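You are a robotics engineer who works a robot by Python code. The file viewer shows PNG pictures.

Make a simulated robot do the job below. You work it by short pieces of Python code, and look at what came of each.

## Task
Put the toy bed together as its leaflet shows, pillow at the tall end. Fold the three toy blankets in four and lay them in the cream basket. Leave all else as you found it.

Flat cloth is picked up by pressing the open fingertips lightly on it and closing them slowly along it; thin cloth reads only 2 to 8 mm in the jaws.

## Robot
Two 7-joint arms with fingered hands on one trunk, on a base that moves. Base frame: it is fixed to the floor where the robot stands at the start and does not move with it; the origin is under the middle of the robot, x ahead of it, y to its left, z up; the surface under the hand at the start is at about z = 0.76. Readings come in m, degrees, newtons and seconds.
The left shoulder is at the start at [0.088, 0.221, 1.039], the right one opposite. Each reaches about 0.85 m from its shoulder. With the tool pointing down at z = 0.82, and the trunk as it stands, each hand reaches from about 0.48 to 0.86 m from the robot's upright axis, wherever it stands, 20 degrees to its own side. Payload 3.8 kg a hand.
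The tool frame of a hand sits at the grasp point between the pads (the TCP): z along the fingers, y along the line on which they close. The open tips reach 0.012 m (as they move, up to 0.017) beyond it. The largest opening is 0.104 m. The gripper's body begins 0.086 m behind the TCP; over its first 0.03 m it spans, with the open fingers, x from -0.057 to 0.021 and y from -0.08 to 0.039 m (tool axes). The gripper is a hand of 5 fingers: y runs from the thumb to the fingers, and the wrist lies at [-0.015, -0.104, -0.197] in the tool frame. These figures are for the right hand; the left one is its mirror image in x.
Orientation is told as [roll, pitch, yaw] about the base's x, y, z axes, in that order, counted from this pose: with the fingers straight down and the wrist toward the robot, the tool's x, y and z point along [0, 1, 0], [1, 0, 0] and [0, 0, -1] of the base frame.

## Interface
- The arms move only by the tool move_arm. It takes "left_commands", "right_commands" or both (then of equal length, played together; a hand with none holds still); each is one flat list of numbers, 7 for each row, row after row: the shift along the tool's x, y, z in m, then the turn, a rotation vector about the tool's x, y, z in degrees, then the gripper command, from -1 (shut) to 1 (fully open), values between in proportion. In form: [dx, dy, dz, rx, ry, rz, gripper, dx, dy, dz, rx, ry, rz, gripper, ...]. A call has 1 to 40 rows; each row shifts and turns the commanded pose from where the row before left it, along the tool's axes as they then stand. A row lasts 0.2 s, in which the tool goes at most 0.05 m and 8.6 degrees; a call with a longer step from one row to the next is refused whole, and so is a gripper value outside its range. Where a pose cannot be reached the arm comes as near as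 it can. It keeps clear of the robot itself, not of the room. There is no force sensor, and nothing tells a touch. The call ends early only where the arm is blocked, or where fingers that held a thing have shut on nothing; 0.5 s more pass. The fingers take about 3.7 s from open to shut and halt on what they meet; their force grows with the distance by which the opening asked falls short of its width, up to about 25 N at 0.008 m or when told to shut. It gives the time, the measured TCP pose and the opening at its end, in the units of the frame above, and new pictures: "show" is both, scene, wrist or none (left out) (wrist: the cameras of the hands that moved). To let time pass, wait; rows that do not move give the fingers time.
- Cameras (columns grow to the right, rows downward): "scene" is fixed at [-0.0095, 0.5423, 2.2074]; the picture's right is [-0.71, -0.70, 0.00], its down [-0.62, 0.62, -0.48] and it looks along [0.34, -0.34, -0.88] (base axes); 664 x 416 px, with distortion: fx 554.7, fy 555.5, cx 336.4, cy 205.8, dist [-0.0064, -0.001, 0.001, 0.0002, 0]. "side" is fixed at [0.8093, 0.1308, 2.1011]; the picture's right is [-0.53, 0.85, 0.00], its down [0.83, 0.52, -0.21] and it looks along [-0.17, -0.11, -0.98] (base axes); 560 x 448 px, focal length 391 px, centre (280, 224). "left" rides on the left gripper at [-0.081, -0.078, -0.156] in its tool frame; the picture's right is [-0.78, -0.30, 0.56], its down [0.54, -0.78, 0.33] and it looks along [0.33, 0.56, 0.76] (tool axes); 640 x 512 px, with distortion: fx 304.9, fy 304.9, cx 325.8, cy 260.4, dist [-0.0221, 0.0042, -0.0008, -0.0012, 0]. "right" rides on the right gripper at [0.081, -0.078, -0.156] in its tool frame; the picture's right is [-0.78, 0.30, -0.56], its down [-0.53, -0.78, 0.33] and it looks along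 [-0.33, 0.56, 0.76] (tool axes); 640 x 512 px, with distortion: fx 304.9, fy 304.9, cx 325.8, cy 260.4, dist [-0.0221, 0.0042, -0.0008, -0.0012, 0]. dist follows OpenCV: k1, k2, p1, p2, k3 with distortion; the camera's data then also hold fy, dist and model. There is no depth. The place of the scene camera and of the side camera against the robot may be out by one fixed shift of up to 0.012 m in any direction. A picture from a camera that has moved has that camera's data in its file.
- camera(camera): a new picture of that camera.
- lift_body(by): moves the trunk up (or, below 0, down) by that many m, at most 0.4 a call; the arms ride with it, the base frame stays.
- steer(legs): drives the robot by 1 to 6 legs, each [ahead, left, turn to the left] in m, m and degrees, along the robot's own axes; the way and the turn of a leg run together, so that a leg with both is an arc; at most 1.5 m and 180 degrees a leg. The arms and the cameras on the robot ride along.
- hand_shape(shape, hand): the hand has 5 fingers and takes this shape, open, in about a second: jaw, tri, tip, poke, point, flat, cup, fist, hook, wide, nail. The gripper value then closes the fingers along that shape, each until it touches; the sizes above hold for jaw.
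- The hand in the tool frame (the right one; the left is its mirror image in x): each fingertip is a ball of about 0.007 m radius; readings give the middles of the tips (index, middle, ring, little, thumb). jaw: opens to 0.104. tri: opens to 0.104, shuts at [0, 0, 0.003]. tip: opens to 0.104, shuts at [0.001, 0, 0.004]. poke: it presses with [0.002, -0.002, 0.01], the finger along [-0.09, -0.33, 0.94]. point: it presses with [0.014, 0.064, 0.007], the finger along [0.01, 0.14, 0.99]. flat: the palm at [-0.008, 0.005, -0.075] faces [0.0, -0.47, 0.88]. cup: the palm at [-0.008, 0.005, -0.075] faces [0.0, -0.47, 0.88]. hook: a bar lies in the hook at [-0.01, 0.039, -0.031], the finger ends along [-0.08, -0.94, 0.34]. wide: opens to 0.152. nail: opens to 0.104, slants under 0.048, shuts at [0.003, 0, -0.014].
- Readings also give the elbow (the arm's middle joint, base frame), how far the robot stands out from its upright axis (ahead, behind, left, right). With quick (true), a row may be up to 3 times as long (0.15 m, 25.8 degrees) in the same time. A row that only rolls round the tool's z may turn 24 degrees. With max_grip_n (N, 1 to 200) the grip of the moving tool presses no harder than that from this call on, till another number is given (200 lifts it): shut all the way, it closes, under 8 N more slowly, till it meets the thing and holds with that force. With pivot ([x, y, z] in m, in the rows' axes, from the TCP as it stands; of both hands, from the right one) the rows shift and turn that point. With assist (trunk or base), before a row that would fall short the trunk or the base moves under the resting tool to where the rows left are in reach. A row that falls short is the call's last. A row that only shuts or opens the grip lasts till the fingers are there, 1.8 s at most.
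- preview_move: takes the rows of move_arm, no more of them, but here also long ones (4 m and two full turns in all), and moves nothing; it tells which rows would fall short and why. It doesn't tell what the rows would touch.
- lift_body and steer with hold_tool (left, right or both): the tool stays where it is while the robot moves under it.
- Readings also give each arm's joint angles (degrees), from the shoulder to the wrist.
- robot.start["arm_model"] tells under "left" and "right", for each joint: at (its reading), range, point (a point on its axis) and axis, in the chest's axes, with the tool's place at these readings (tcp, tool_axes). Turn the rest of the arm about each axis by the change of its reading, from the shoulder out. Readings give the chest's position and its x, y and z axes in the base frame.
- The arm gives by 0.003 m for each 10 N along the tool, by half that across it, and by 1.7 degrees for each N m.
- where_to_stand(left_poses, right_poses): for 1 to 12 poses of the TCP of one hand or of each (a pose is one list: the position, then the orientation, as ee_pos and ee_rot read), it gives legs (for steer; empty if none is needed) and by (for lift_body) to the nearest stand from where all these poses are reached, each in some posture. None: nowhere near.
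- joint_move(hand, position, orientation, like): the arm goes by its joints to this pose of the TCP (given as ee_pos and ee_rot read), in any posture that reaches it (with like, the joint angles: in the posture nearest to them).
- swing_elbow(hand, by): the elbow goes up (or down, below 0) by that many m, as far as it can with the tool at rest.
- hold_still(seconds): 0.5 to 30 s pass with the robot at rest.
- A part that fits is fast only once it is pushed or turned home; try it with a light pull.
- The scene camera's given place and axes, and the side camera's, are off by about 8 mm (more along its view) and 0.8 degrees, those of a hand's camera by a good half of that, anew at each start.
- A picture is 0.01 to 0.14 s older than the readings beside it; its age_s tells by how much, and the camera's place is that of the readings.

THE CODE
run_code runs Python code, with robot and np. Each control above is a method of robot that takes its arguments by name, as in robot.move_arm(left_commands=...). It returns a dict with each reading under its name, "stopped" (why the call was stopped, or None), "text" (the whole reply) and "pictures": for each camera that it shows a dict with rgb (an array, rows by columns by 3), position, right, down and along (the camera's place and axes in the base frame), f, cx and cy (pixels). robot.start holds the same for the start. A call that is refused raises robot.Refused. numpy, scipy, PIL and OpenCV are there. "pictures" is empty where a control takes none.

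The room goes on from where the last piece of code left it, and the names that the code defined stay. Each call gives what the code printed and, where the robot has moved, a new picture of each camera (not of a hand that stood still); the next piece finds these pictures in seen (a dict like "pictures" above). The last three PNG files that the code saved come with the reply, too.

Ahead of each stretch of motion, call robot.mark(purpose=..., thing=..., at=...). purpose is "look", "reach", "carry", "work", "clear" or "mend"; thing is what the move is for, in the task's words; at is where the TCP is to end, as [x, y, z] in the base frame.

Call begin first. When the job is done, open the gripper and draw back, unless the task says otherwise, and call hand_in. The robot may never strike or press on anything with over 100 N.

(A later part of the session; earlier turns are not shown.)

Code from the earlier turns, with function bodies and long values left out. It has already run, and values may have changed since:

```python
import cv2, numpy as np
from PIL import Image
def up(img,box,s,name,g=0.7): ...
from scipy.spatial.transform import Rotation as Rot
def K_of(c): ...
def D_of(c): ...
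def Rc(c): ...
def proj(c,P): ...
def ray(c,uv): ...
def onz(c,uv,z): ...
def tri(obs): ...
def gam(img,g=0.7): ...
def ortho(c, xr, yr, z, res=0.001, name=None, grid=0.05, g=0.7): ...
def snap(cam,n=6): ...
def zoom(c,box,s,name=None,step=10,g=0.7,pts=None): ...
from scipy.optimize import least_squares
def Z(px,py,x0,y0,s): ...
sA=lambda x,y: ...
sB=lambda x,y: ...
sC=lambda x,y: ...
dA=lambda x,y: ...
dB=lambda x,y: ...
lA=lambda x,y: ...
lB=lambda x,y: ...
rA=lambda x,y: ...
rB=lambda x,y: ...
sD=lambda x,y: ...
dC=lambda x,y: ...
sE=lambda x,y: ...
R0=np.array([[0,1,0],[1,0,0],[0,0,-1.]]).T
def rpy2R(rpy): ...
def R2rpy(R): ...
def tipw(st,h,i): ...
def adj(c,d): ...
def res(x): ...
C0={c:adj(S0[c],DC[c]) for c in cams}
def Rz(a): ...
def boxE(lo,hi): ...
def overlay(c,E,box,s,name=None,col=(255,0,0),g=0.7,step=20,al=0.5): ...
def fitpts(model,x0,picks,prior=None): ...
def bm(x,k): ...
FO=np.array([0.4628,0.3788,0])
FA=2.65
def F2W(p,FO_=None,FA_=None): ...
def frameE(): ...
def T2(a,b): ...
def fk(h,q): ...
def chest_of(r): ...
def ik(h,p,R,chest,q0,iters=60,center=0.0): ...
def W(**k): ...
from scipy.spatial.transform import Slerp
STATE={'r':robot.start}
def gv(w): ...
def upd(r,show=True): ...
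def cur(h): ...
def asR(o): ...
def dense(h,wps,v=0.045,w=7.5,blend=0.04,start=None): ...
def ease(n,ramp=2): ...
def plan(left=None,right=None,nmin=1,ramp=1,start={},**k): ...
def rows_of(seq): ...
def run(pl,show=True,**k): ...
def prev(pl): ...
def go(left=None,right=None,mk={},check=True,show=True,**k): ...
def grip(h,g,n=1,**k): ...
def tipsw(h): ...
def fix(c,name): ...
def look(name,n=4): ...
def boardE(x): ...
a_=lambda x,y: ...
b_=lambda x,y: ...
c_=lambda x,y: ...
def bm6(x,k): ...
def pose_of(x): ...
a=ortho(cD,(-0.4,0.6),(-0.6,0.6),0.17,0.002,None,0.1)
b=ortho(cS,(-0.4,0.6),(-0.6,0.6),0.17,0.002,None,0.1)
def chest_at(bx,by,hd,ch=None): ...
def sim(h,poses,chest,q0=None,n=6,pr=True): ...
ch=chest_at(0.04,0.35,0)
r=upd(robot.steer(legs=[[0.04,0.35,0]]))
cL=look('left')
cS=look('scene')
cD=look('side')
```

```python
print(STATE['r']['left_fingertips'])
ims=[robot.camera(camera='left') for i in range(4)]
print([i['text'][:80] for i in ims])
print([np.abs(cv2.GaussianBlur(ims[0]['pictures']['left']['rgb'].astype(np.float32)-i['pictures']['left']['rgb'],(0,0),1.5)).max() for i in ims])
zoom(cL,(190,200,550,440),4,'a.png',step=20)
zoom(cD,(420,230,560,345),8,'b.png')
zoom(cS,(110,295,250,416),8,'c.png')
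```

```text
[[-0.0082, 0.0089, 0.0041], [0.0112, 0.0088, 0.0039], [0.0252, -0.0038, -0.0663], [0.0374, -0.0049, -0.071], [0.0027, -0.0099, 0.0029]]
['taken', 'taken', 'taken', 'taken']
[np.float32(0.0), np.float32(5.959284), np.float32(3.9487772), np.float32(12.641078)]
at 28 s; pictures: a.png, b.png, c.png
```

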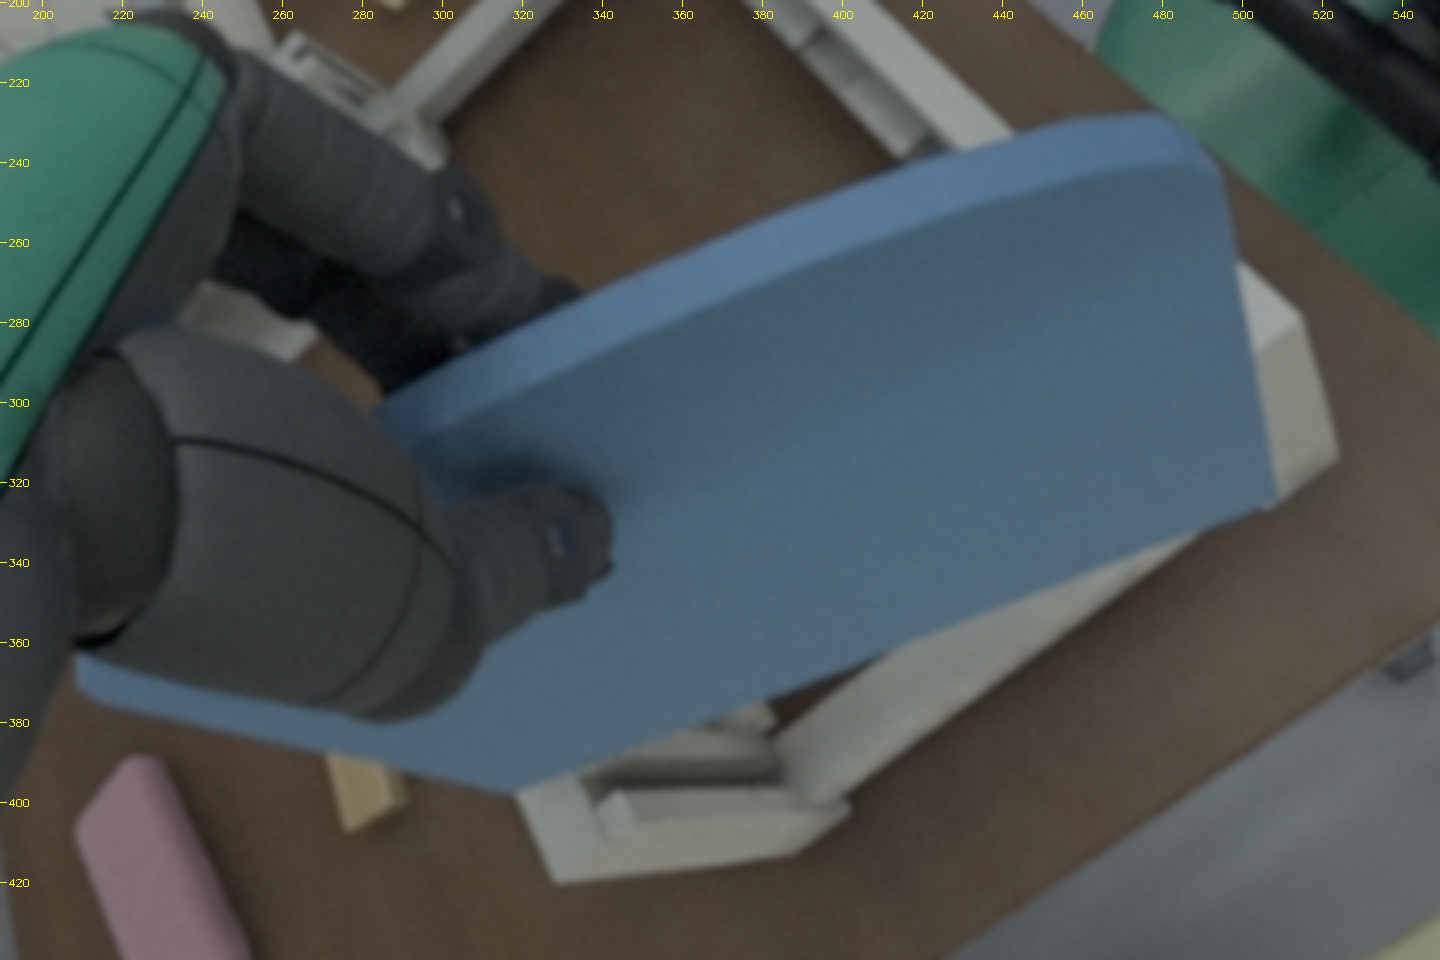

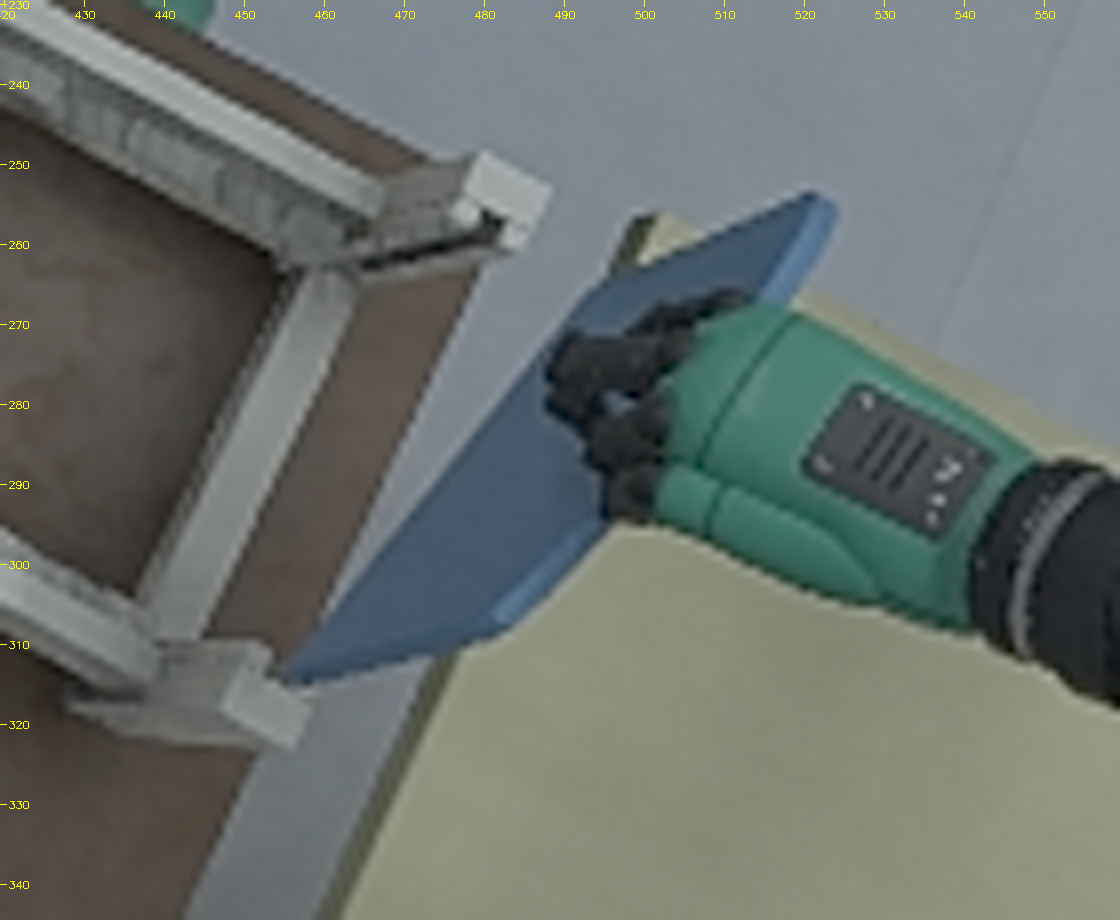

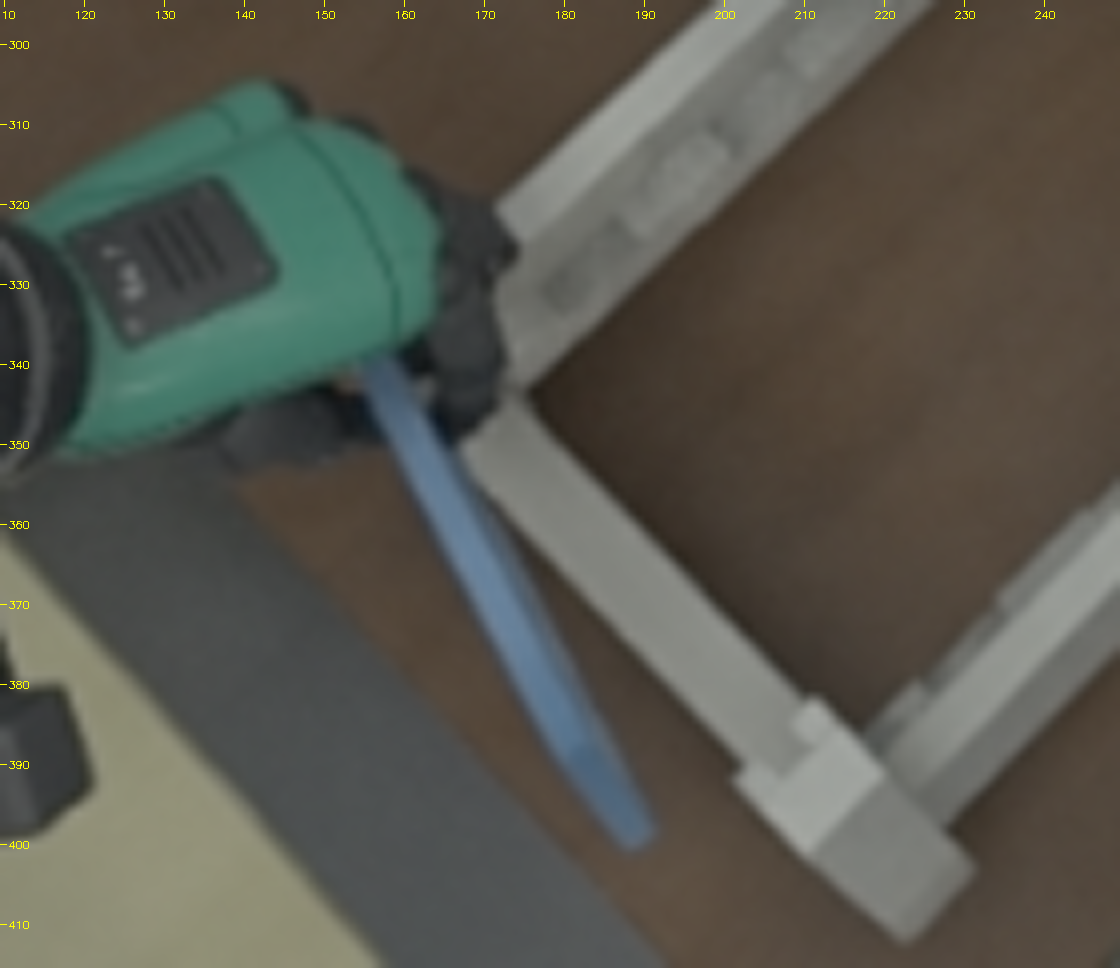

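```python
from scipy.ndimage import map_coordinates, gaussian_filter
def feat(c,kind):
    im=gaussian_filter(c['rgb'].astype(np.float32),(0.5,0.5,0)); R_,G_,B_=im[...,0],im[...,1],im[...,2]
    if kind=='blue': return B_-R_
    if kind=='yellow': return G_-B_
    if kind=='wood': return (R_+G_)/2
    if kind=='gray': return im.mean(2)
def edgepts(c,F,a,b,inside,wid=5,n=24,thr=3,rng=(0.05,0.95),absg=False):
    """points on the picture edge near the 3D segment a-b; F is higher on the side of the point 'inside'"""
    out=[]; pin=proj(c,inside)[0]
    for s in np.linspace(rng[0],rng[1],n):
        P=a+(b-a)*s; u=proj(c,[P,P+(b-a)*0.01]); t=u[1]-u[0]
        if np.linalg.norm(t)<1e-6: continue
        t/=np.linalg.norm(t); nn=np.array([-t[1],t[0]])
        if nn@(pin-u[0])<0: nn=-nn
        d=np.arange(-wid,wid+.01,0.25); q=u[0]+d[:,None]*nn
        if q.min()<1 or q[:,0].max()>F.shape[1]-2 or q[:,1].max()>F.shape[0]-2: continue
        v=sum(map_coordinates(F,(q+k*t)[:,::-1].T,order=1) for k in(-1,0,1))/3
        g=np.gradient(gaussian_filter(v,2))*4
        if absg: g=np.abs(g)
        i=np.argmax(g)
        if g[i]<thr or i<2 or i>len(d)-3: continue
        lo,hi=max(0,i-5),min(len(d),i+6); wgt=np.clip(g[lo:hi]-0.6*g[i],0,None)
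        out.append(u[0]+nn*(d[lo:hi]@wgt/wgt.sum()))
    return np.array(out).reshape(-1,2)
def linres(c,a,b,pts):
    if len(pts)==0: return np.zeros(0)
    n=np.cross(a-c['position'],b-c['position']); n/=np.linalg.norm(n)
    d=ray(c,pts); return (d@n)/(d@Rc(c)[2])*c['f']/np.linalg.norm(Rc(c)[:2]@n)
BW,BT=0.198,0.010; BH={'blue':0.14,'yellow':0.081}
def bpt(T,k,h): return T[0]+T[1]@np.array([k[0]*BT/2,k[1]*BW/2,k[2]*h])
def pert(T,d): return (T[0]+d[:3],Rot.from_rotvec(d[3:]).as_matrix()@T[1])
def sil_edges(c,T,h):
    v=T[1].T@(c['position']-T[0]); E=[]; fx=np.sign(v[0])
    for sy in(-1,1):
        vis=v[1]*sy>BW/2
        E.append((((-fx if vis else fx),sy,0),((-fx if vis else fx),sy,1)))
    E.append(((fx,-1,0),(fx,1,0)))
    return E
def fit_board(cs,T,kind,wids=(14,7,4,3),extra=None,ret=False):
    h=BH[kind]; Fs=[feat(c,kind) for c in cs]
    for wid in wids:
        M=[]
        for c,F in zip(cs,Fs):
            k=1 if c['f']<310 else 0.45
            for a,b in sil_edges(c,T,h):
                M.append((c,a,b,edgepts(c,F,bpt(T,a,h),bpt(T,b,h),bpt(T,(0,0,.5),h),max(wid*k,2),30)))
        def r(d):
            T2_=pert(T,d); return np.concatenate([linres(c,bpt(T2_,a,h),bpt(T2_,b,h),p) for c,a,b,p in M]+[d[:3]/0.03,d[3:]/0.3])
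        s=least_squares(r,np.zeros(6),loss='cauchy',f_scale=max(0.5,wid/6),x_scale=0.01); T=pert(T,s.x)
    info=[(len(p),int((np.abs(linres(c,bpt(T,a,h),bpt(T,b,h),p))<0.7).sum())) for c,a,b,p in M]
    return (T,info,M) if ret else (T,info)
def Tdesc(T): return T[0].round(4),Rot.from_matrix(T[1]).as_euler('xyz',degrees=True).round(1)
def inhand(h,T): p,R=cur(h); return (R.T@(T[0]-p),R.T@T[1])
def outhand(h,T): p,R=cur(h); return (p+R@T[0],R@T[1])
def bE(T,kind):
    h=BH[kind]; return np.array([[T[0]+T[1]@a,T[0]+T[1]@b] for a,b in boxE([-BT/2,-BW/2,0],[BT/2,BW/2,h])])
def init_board(c,h,kind,picks):
    p,R=cur(h); T0=(p+R@[0,0,BH[kind]],R@R0.T)
    s=least_squares(lambda d:np.concatenate([proj(c,bpt(pert(T0,d),k,BH[kind]))[0]-uv for k,uv in picks]),np.zeros(6),x_scale=0.01)
    return pert(T0,s.x)
a_=lambda x,y:Z(x,y,190,200,4)
T=init_board(cL,'left','blue',[((-1,-1,0),a_(1280,503)),((-1,-1,1),a_(1222,178)),((-1,1,0),a_(515,793)),((-1,1,1),a_(98,700))])
T,info=fit_board([cL],T,'blue'); print(Tdesc(T),info); BLU=inhand('left',T)
T,info=fit_board([cD],T,'blue'); print(Tdesc(T),info)
p,R=cur('left')
r=go(left=[([0.452,0.571,1.075],[0,0,-87.35],None)],nmin=6,mk=dict(max_grip_n=10),check=False); print(r['left_fingertips'])
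cL=look('left',2); T,info=fit_board([cL],outhand('left',BLU),'blue',(30,20,10,5,3)); print(Tdesc(T),info)
overlay(cL,bE(T,'blue'),(190,170,550,440),3,'a.png')
```

```text
(array([0.4701, 0.5873, 0.9394]), array([   5.8,    5.1, -100.1])) [(30, 30), (30, 30), (30, 30)]
(array([0.4789, 0.5816, 0.921 ]), array([  33.1,   -7. , -106. ])) [(21, 18), (23, 19), (30, 29)]
t 29.6 stopped: None base [0.0429, 0.3494, -0.0] chest [0.0281, 0.3494, 1.2306]
  left [0.4524, 0.5715, 1.0748] [-0.2, -0.1, -87.7] w 0.0029 q [76.9, 71.5, -63.5, 108.3, 117.4, -78.5, -52.1] elb [0.184, 0.8391, 1.2071]
  right [0.4696, 0.0798, 1.0208] [-0.1, -0.2, -71.9] w 0.0 q [90.8, 58.1, -88.6, 121.1, -120.1, 115.1, -51.6] elb [0.2469, -0.1039, 1.22]
   ["left joints allow a turn about the tool's z of: [130.0, -200.0]"]
[[-0.0102, 0.0067, 0.0036], [0.009, 0.0093, 0.0037], [0.0252, -0.0038, -0.0663], [0.0374, -0.0049, -0.071], [0.0007, -0.0109, 0.0033]]
(array([0.4642, 0.5874, 0.9353]), array([  5. ,   4.4, -90.6])) [(30, 30), (30, 30), (30, 30)]
at 30 s; pictures: scene, left, side, a.png
```

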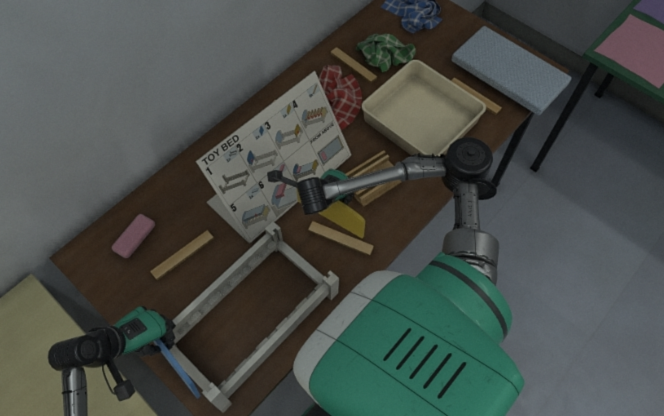

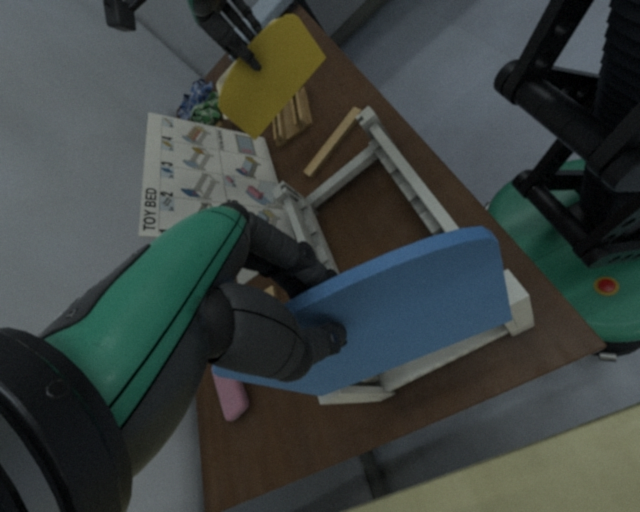

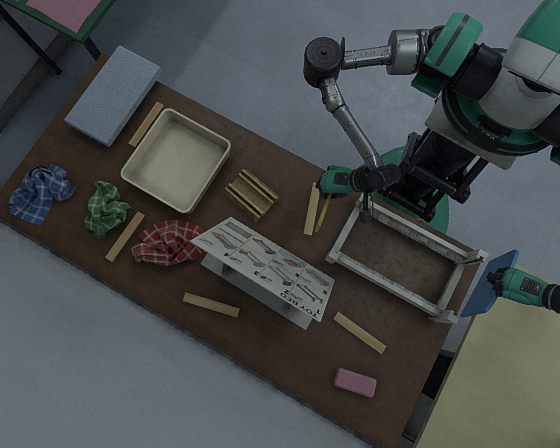

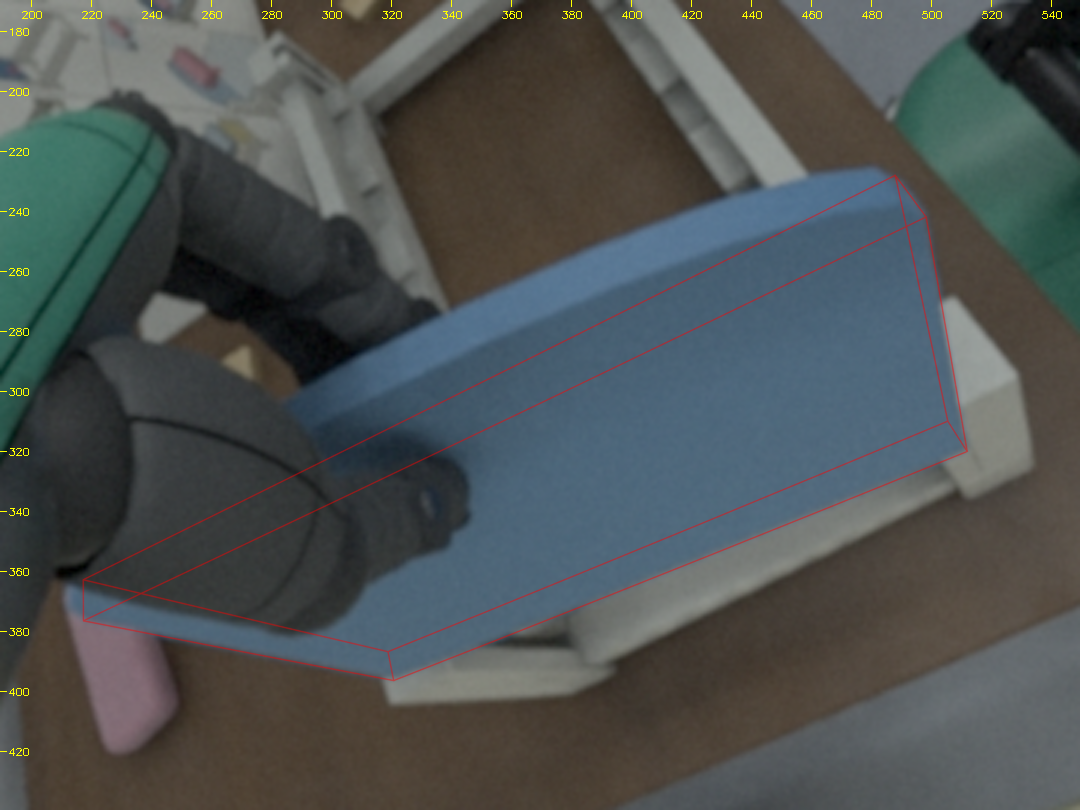

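```python
cR=look('right');cS=look('scene');cD=look('side');cL=look('left')
FP=dict(U=0.195,ph=0.015,V=0.12,vi=0.09,vg=0.102,gh=0.006,zh=0.916,zf=0.8675,ri=0.098,ro=0.116,rt=0.845,rb=0.79,li=0.084,lt=0.80,lb=0.79,bt=0.795,bb=0.765,bh=0.012,ox=FO[0],oy=FO[1],a=FA,zt=0.759,dl=0.002)
def fboxes(f):
    B=[]
    for s in(-1,1):
        for u,zt in((f['U'],f['zh']),(-f['U'],f['zf'])):
            B.append(([s*f['vg'],u-f['ph'],f['zt']],[s*f['V'],u+f['ph'],zt]))
            B.append(([s*f['vi'],u-f['ph'],f['zt']],[s*f['vg'],u-f['gh'],zt-f['dl']]))
            B.append(([s*f['vi'],u+f['gh'],f['zt']],[s*f['vg'],u+f['ph'],zt-f['dl']]))
        B.append(([s*f['ri'],-f['U']+f['ph'],f['rb']],[s*f['ro'],f['U']-f['ph'],f['rt']]))
        B.append(([s*f['li'],-f['U']+f['ph'],f['lb']],[s*f['ri'],f['U']-f['ph'],f['lt']]))
    for u in(f['U'],-f['U']): B.append(([-f['vi'],u-f['bh'],f['bb']],[f['vi'],u+f['bh'],f['bt']]))
    return B
def fE(f): return F2W(np.concatenate([boxE(*b) for b in fboxes(f)]),np.array([f['ox'],f['oy'],0]),f['a'])
def silmeas(c,f,wid):
    E=fE(f); S=3; H,Wd=c['rgb'].shape[:2]; m=np.zeros((H*S,Wd*S),np.uint8)
    for i in range(0,len(E),12):
        P=np.concatenate([np.linspace(a,b,8) for a,b in E[i:i+12]]); q=(P-c['position'])@Rc(c).T; ok=(q[:,2]>0.03)&(np.abs(q[:,:2]/np.maximum(q[:,2:],1e-3)).max(1)<1.6)
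        if ok.sum()<3: continue
        cv2.fillConvexPoly(m,cv2.convexHull(((proj(c,P[ok])+.5)*S).astype(np.int32)),1)
    im=gaussian_filter(c['rgb'].astype(np.float32),(.5,.5,0)); F=im[...,2]; out=[]
    def at(p): return im[int(round(p[1])),int(round(p[0]))]
    for i,(a,b) in enumerate(E):
        L=np.linalg.norm(b-a); n=int(np.clip(L/0.006,2,25))
        for s in (np.arange(n)+.5)/n:
            P=a+(b-a)*s; u=proj(c,[P,P+(b-a)/L*0.001]); t=u[1]-u[0]
            if not(wid+6<u[0,0]<Wd-wid-7 and wid+6<u[0,1]<H-wid-7) or np.linalg.norm(t)<0.05: continue
            q=(P-c['position'])@Rc(c).T
            if np.abs(q[:2]/q[2]).max()>1.3: continue
            t/=np.linalg.norm(t); nn=np.array([-t[1],t[0]]); g=lambda p:m[int((p[1]+.5)*S),int((p[0]+.5)*S)]
            v1,v2=g(u[0]+nn*.6),g(u[0]-nn*.6)
            if v1==v2: continue
            if v2: nn=-nn
            if g(u[0]-nn*3): continue
            d=np.arange(-wid,wid+.01,0.25); qq=u[0]+d[:,None]*nn
            v=map_coordinates(F,qq[:,::-1].T,order=1); gr=np.gradient(gaussian_filter(np.log(v+8),1.5))*4; k=np.argmax(gr)
            if gr[k]<0.08 or k<2 or k>len(d)-3: continue
            gl=np.gradient(gaussian_filter(v,1.5)); lo,hi=max(0,k-5),min(len(d),k+7); wg=np.clip(gl[lo:hi]-0.6*gl[lo:hi].max(),0,None)
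            if wg.sum()<=0: continue
            p=u[0]+nn*(d[lo:hi]@wg/wg.sum()); ci,co=at(p+nn*2),at(p-nn*3)
            if abs(ci[0]-ci[2])<0.16*ci.mean() and co[0]>1.2*co[2] and co[0]>1.08*co[1] and ci[2]>1.3*co[2]: out.append((i,p))
    return np.array([o[0] for o in out],int),np.array([o[1] for o in out]).reshape(-1,2)
def silres(c,E,idx,pts):
    n=np.cross(E[idx,0]-c['position'],E[idx,1]-c['position']); n/=np.linalg.norm(n,axis=1)[:,None]
    d=ray(c,pts); M=Rc(c); return (d*n).sum(1)/(d@M[2])*c['f']/np.linalg.norm(n@M[:2].T,axis=1)
def locate(c,f,wids=(12,8,4,3),sr=0.015):
    d0=np.zeros(6)
    for wid in wids:
        idx,pts=silmeas(adj(c,d0),f,wid); E=fE(f)
        s=least_squares(lambda d:np.r_[silres(adj(c,d),E,idx,pts),d[:3]/0.006,d[3:]/sr],d0,loss='cauchy',f_scale=max(0.6,wid/4),x_scale=0.005); d0=s.x
    rr=silres(adj(c,d0),E,idx,pts); print('locate',(d0[:3]*1000).round(1),np.degrees(d0[3:]).round(2),len(idx),'inl',(np.abs(rr)<0.7).sum())
    return adj(c,d0)
cL2=locate(cL,FP); cR2=locate(cR,FP); cLs=locate(C0['left'],FP,(4,3))
overlay(cL2,fE(FP),(260,90,560,420),4,'a.png',al=.35); overlay(cR2,fE(FP),(0,310,270,512),5,'b.png',al=.35)
```

```text
locate [-4.5  1.8 -3.5] [ 0.26  0.65 -0.72] 255 inl 138
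locate [-0.7 -0.3 -2.8] [ 0.13 -0.1   0.11] 105 inl 100
locate [-4.5 -2.3  4.6] [ 0.16 -0.07 -0.21] 102 inl 68
at 30 s; pictures: a.png, b.png
```

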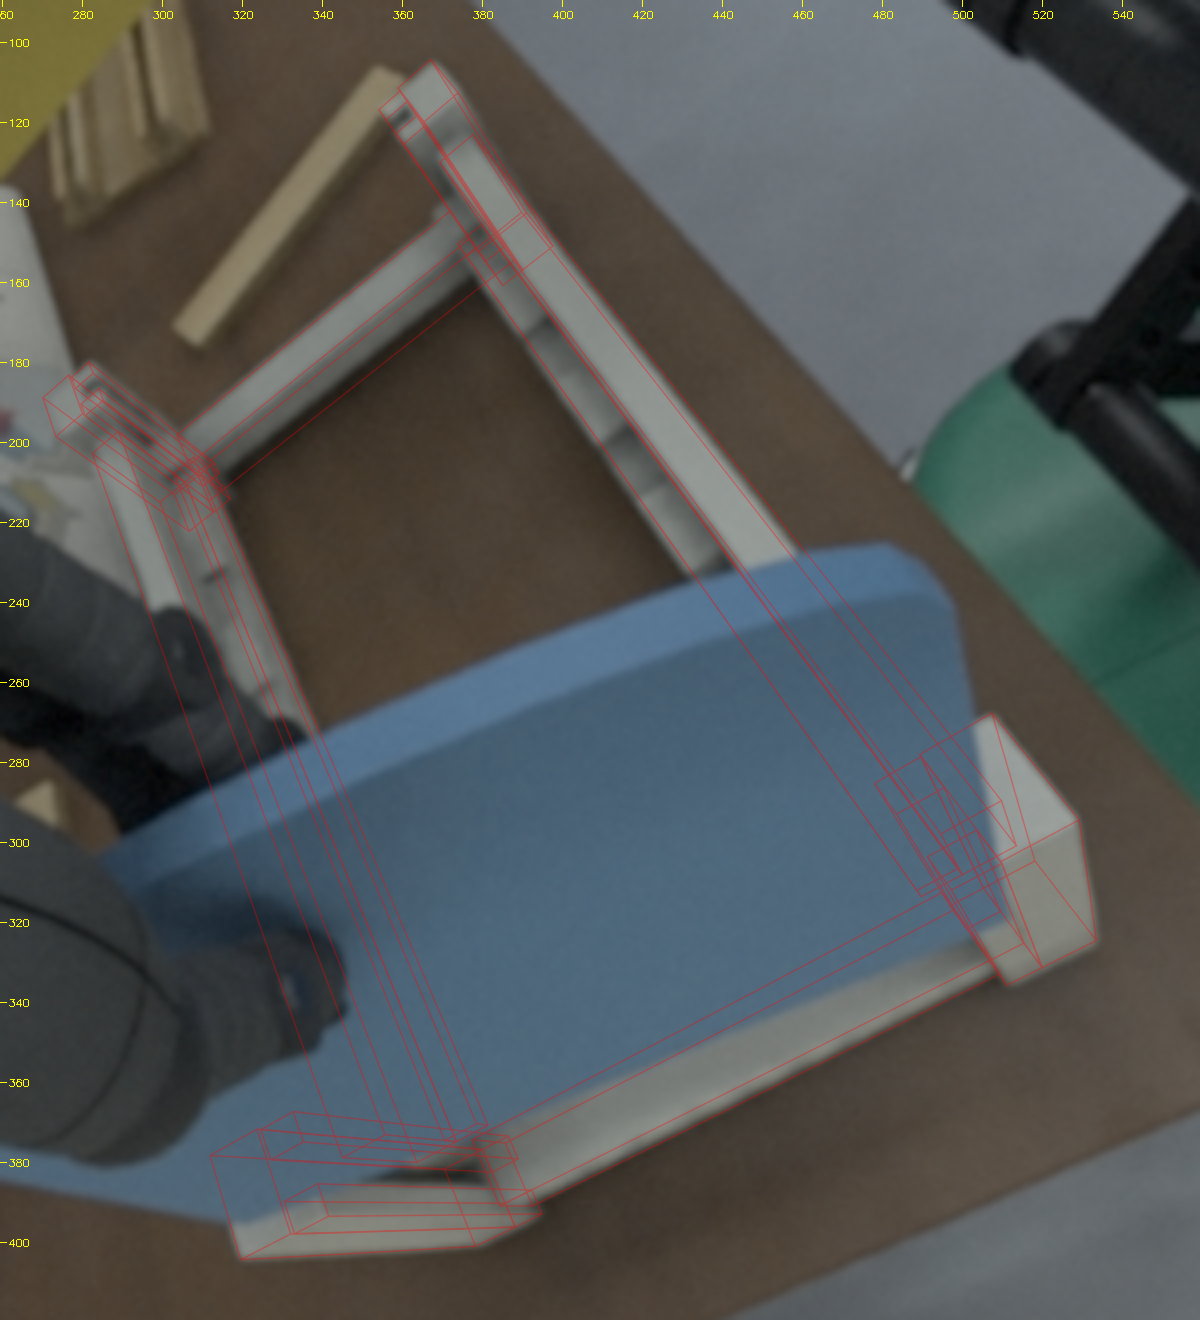

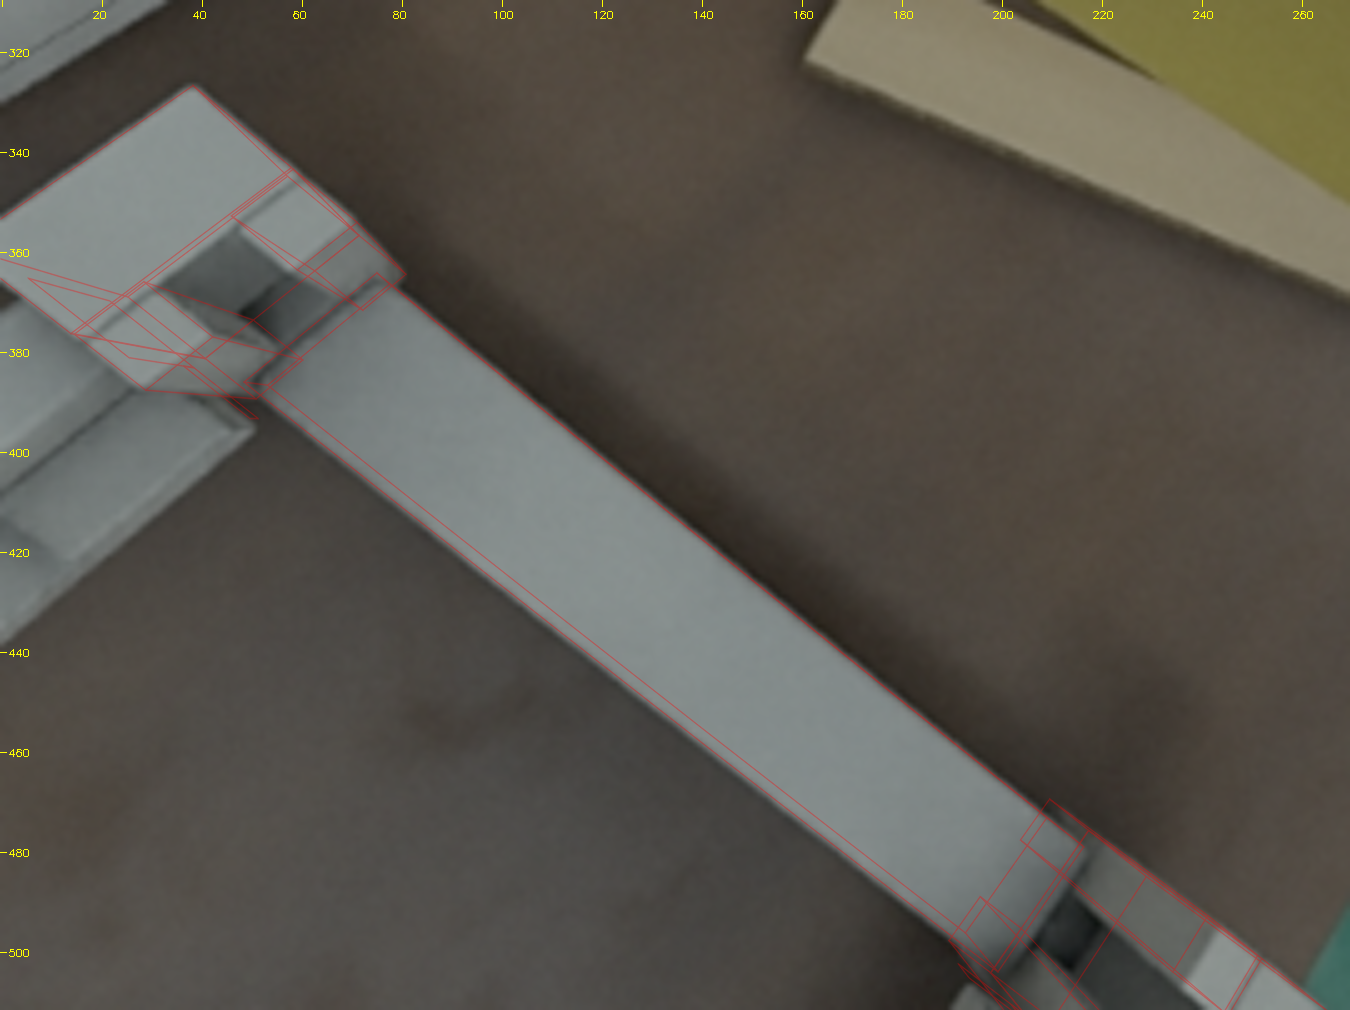

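```python
views=[cL2,cR2,cLs,cS,cD,C0['scene']]; free=[0,1,2]
keys=['U','ph','V','vi','zh','zf','ro','rt','rb','li','lt','lb','bt','bb','bh','ox','oy','a','zt','dl']
FP0=dict(FP)
for wid in(4,3,2.5):
    Ms=[silmeas(c,FP,wid if i in free else 2) for i,c in enumerate(views)]
    def r_(x):
        f=dict(FP); f.update({k:FP[k]+x[i]*(100 if k=='a' else 1) for i,k in enumerate(keys)}); E=fE(f); out=[]
        for j,(c,(idx,pts)) in enumerate(zip(views,Ms)):
            if j in free: d=x[len(keys)+6*j:len(keys)+6*j+6]; c=adj(c,d); out.append(np.r_[d[:3]/0.006,d[3:]/0.015])
            out.append(silres(c,E,idx,pts))
        out.append(np.array([(f[k]-FP0[k])/(0.3 if k=='a' else 0.001 if k in('zt',) else 0.005) for k in keys]))
        return np.concatenate(out)
    s=least_squares(r_,np.zeros(len(keys)+18),loss='cauchy',f_scale=0.5,x_scale=0.002)
    for j in free: views[j]=adj(views[j],s.x[len(keys)+6*j:len(keys)+6*j+6])
    FP.update({k:FP[k]+s.x[i]*(100 if k=='a' else 1) for i,k in enumerate(keys)})
print({k:round(float(v),4) for k,v in FP.items()},[len(m[0]) for m in Ms],(np.abs(s.fun)<.5).mean())
FO=np.array([FP['ox'],FP['oy'],0]);FA=FP['a']
def W2F(p): return (np.array(p)-FO)@Rz(FA)
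cL2,cR2,cLs=views[:3]
b_=lambda x,y:Z(x,y,0,310,5)
print('back top',[W2F(onz(cR2,b_(*p),FP['zf'])).round(4) for p in[(192,85),(295,176),(88,335)]])
print('lips',[W2F(onz(cR2,b_(*p),FP['zf']-0.004)).round(4) for p in[(240,231),(295,277),(355,226),(158,290),(214,334),(146,389)]])
T,info=fit_board([cL2],outhand('left',BLU),'blue'); print(Tdesc(T),info)
T,info=fit_board([cL2,cD,cS],T,'blue',(6,4,3)); print(Tdesc(T),info, W2F(T[0]))
zoom(cR2,(0,315,100,415),10,'a.png')
```

```text
{'U': 0.1959, 'ph': 0.0153, 'V': 0.1203, 'vi': 0.0902, 'vg': 0.102, 'gh': 0.006, 'zh': 0.9172, 'zf': 0.8669, 'ri': 0.098, 'ro': 0.1138, 'rt': 0.8496, 'rb': 0.7976, 'li': 0.0817, 'lt': 0.8014, 'lb': 0.8186, 'bt': 0.7958, 'bb': 0.7769, 'bh': 0.0122, 'ox': 0.4634, 'oy': 0.3783, 'a': 2.7424, 'zt': 0.7582, 'dl': 0.0006} [271, 122, 115, 296, 302, 430] 0.9269377382465057
back top [array([ 0.1203, -0.2111,  0.8669]), array([ 0.1007, -0.2106,  0.8669]), array([ 0.1004, -0.1819,  0.8669])]
lips [array([ 0.0998, -0.2013,  0.8629]), array([ 0.0895, -0.2012,  0.8629]), array([ 0.0899, -0.2107,  0.8629]), array([ 0.1002, -0.1902,  0.8629]), array([ 0.0904, -0.1902,  0.8629]), array([ 0.0903, -0.1809,  0.8629])]
(array([0.455 , 0.5903, 0.9327]), array([  4.5,   4.6, -91.2])) [(30, 30), (30, 30), (30, 30)]
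(array([0.4556, 0.5906, 0.9355]), array([  4.5,   4.4, -92. ])) [(30, 30), (30, 30), (30, 12), (30, 29), (30, 30), (30, 30), (30, 30), (17, 1), (27, 24)] [0.002327   0.21241327 0.93554485]
at 30 s; pictures: a.png
```

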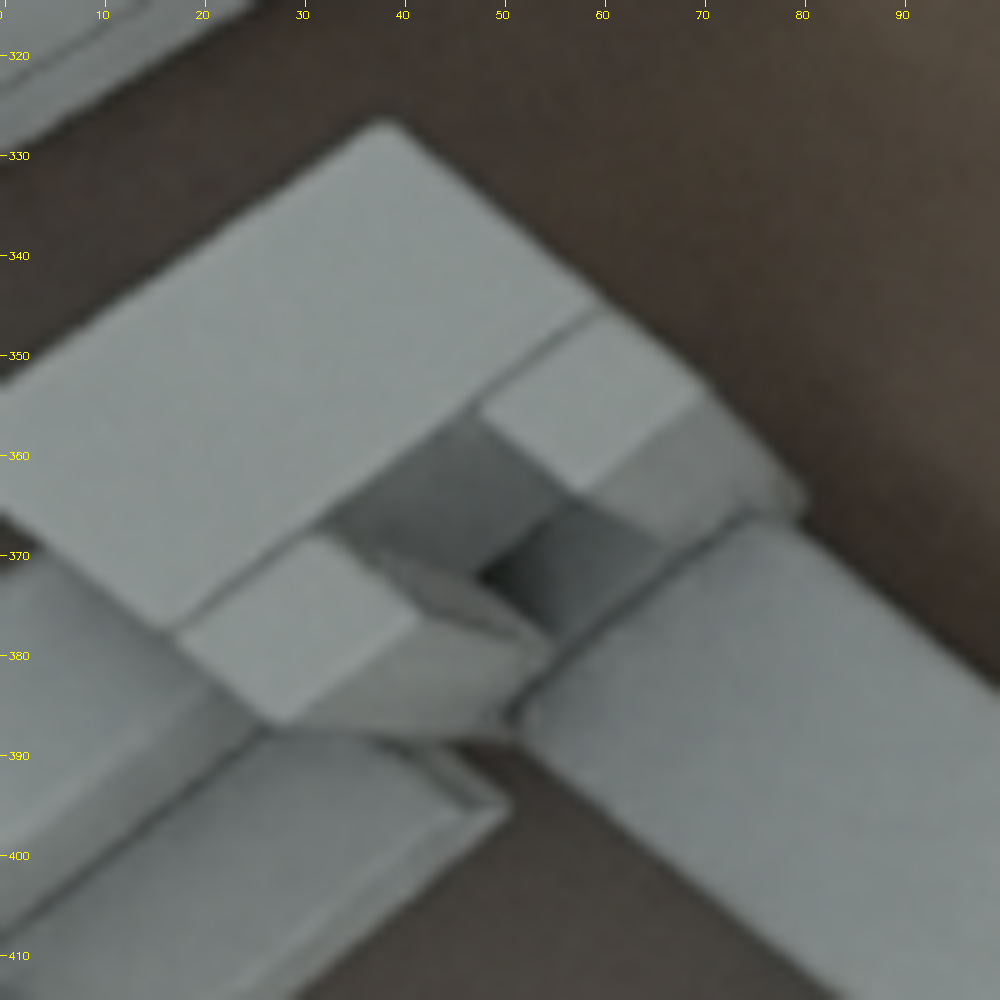

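```python
FP.update(vg=0.1003,gh=0.0056,dl=0.004,lt=0.8186,lb=0.7976)
def true_tool(h,c_told,c_true):
    p,R=cur(h); Rd=Rc(c_true).T@Rc(c_told)
    return c_true['position']+Rd@(p-c_told['position']),Rd@R
def aim(h,tt,T,Tt):
    """told tool pose that brings the thing from T to Tt; tt is the tool's true pose"""
    Rd=Tt[1]@T[1].T; pn=Tt[0]+Rd@(tt[0]-T[0]); Rn=Rd@tt[1]; p,R=cur(h)
    return p+R@(tt[1].T@(pn-tt[0])),R@(tt[1].T@Rn)
def slot(u,z,dv=0,du=0,roll=0,dyaw=0): return (F2W([dv,u+du,z]),Rz(FA-90+dyaw)@Rot.from_euler('x',roll,degrees=True).as_matrix())
def corners(T): return [W2F(bpt(T,(0,s,0),0)).round(4) for s in(-1,1)]
def measure(h,kind,IH,others=('side','scene'),wids=(20,10,5,3)):
    c=look(h,3); c2=locate(c,FP); tt=true_tool(h,c,c2)
    T=(tt[0]+tt[1]@IH[0],tt[1]@IH[1])
    T,info=fit_board([c2],T,kind,wids); print('hand cam',Tdesc(T),info,corners(T))
    oc=[look(o,4) for o in others]
    T2_=T
    if oc: T2_,info=fit_board([c2]+oc,T,kind,(6,4,3)); print('all',Tdesc(T2_),info,corners(T2_))
    return c2,oc,tt,T,T2_,(tt[1].T@(T[0]-tt[0]),tt[1].T@T[1])
tt=true_tool('left',cL,cL2)
p,R=aim('left',tt,T,slot(FP['U'],0.926)); print(p,R2rpy(R))
BLU=(tt[1].T@(T[0]-tt[0]),tt[1].T@T[1])
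r=go(left=[(p,R,None)],nmin=6); print(r['left_fingertips'])
c2,oc,tt,T,T2_,BLU=measure('left','blue',BLU)
overlay(c2,np.r_[bE(T2_,'blue'),fE(FP)],(270,250,570,440),5,'a.png',al=.25)
overlay(oc[0],bE(T2_,'blue'),(430,235,530,335),10,'b.png',al=.25)
```

```text
[0.46272864 0.56505796 1.06664656] [ -5.03950686  -4.21474604 -82.6513861 ]
6 rows: ['every row is in reach']
t 31.2 stopped: None base [0.0429, 0.3494, -0.0] chest [0.0281, 0.3494, 1.2306]
  left [0.4622, 0.5646, 1.0667] [-4.8, -4.3, -82.1] w 0.0032 q [74.8, 70.3, -63.7, 104.8, 120.2, -75.7, -49.4] elb [0.188, 0.8371, 1.2009]
  right [0.4696, 0.0798, 1.0208] [-0.1, -0.2, -71.9] w 0.0 q [90.8, 58.1, -88.6, 121.1, -120.1, 115.1, -51.5] elb [0.2469, -0.1039, 1.22]
   ["left joints allow a turn about the tool's z of: [130.0, -220.0]"]
[[-0.0097, 0.0074, 0.0042], [0.0085, 0.0074, 0.0039], [0.0252, -0.0038, -0.0663], [0.0374, -0.0049, -0.071], [0.0004, -0.0112, 0.003]]
locate [-6.5  2.3 -2.2] [ 0.07  0.31 -0.24] 265 inl 247
hand cam (array([0.4569, 0.5728, 0.9219]), array([  1.5,   0.1, -81.4])) [(30, 30), (30, 30), (30, 29)] [array([-0.0957,  0.1845,  0.9194]), array([0.1012, 0.2047, 0.9245])]
all (array([0.4571, 0.5733, 0.9238]), array([  1.5,   0.2, -81.7])) [(30, 30), (30, 30), (30, 26), (30, 30), (30, 30), (30, 30), (30, 30), (4, 0), (30, 27)] [array([-0.0955,  0.1854,  0.9213]), array([0.1015, 0.2047, 0.9264])]
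at 31 s; pictures: scene, left, side, a.png, b.png
```

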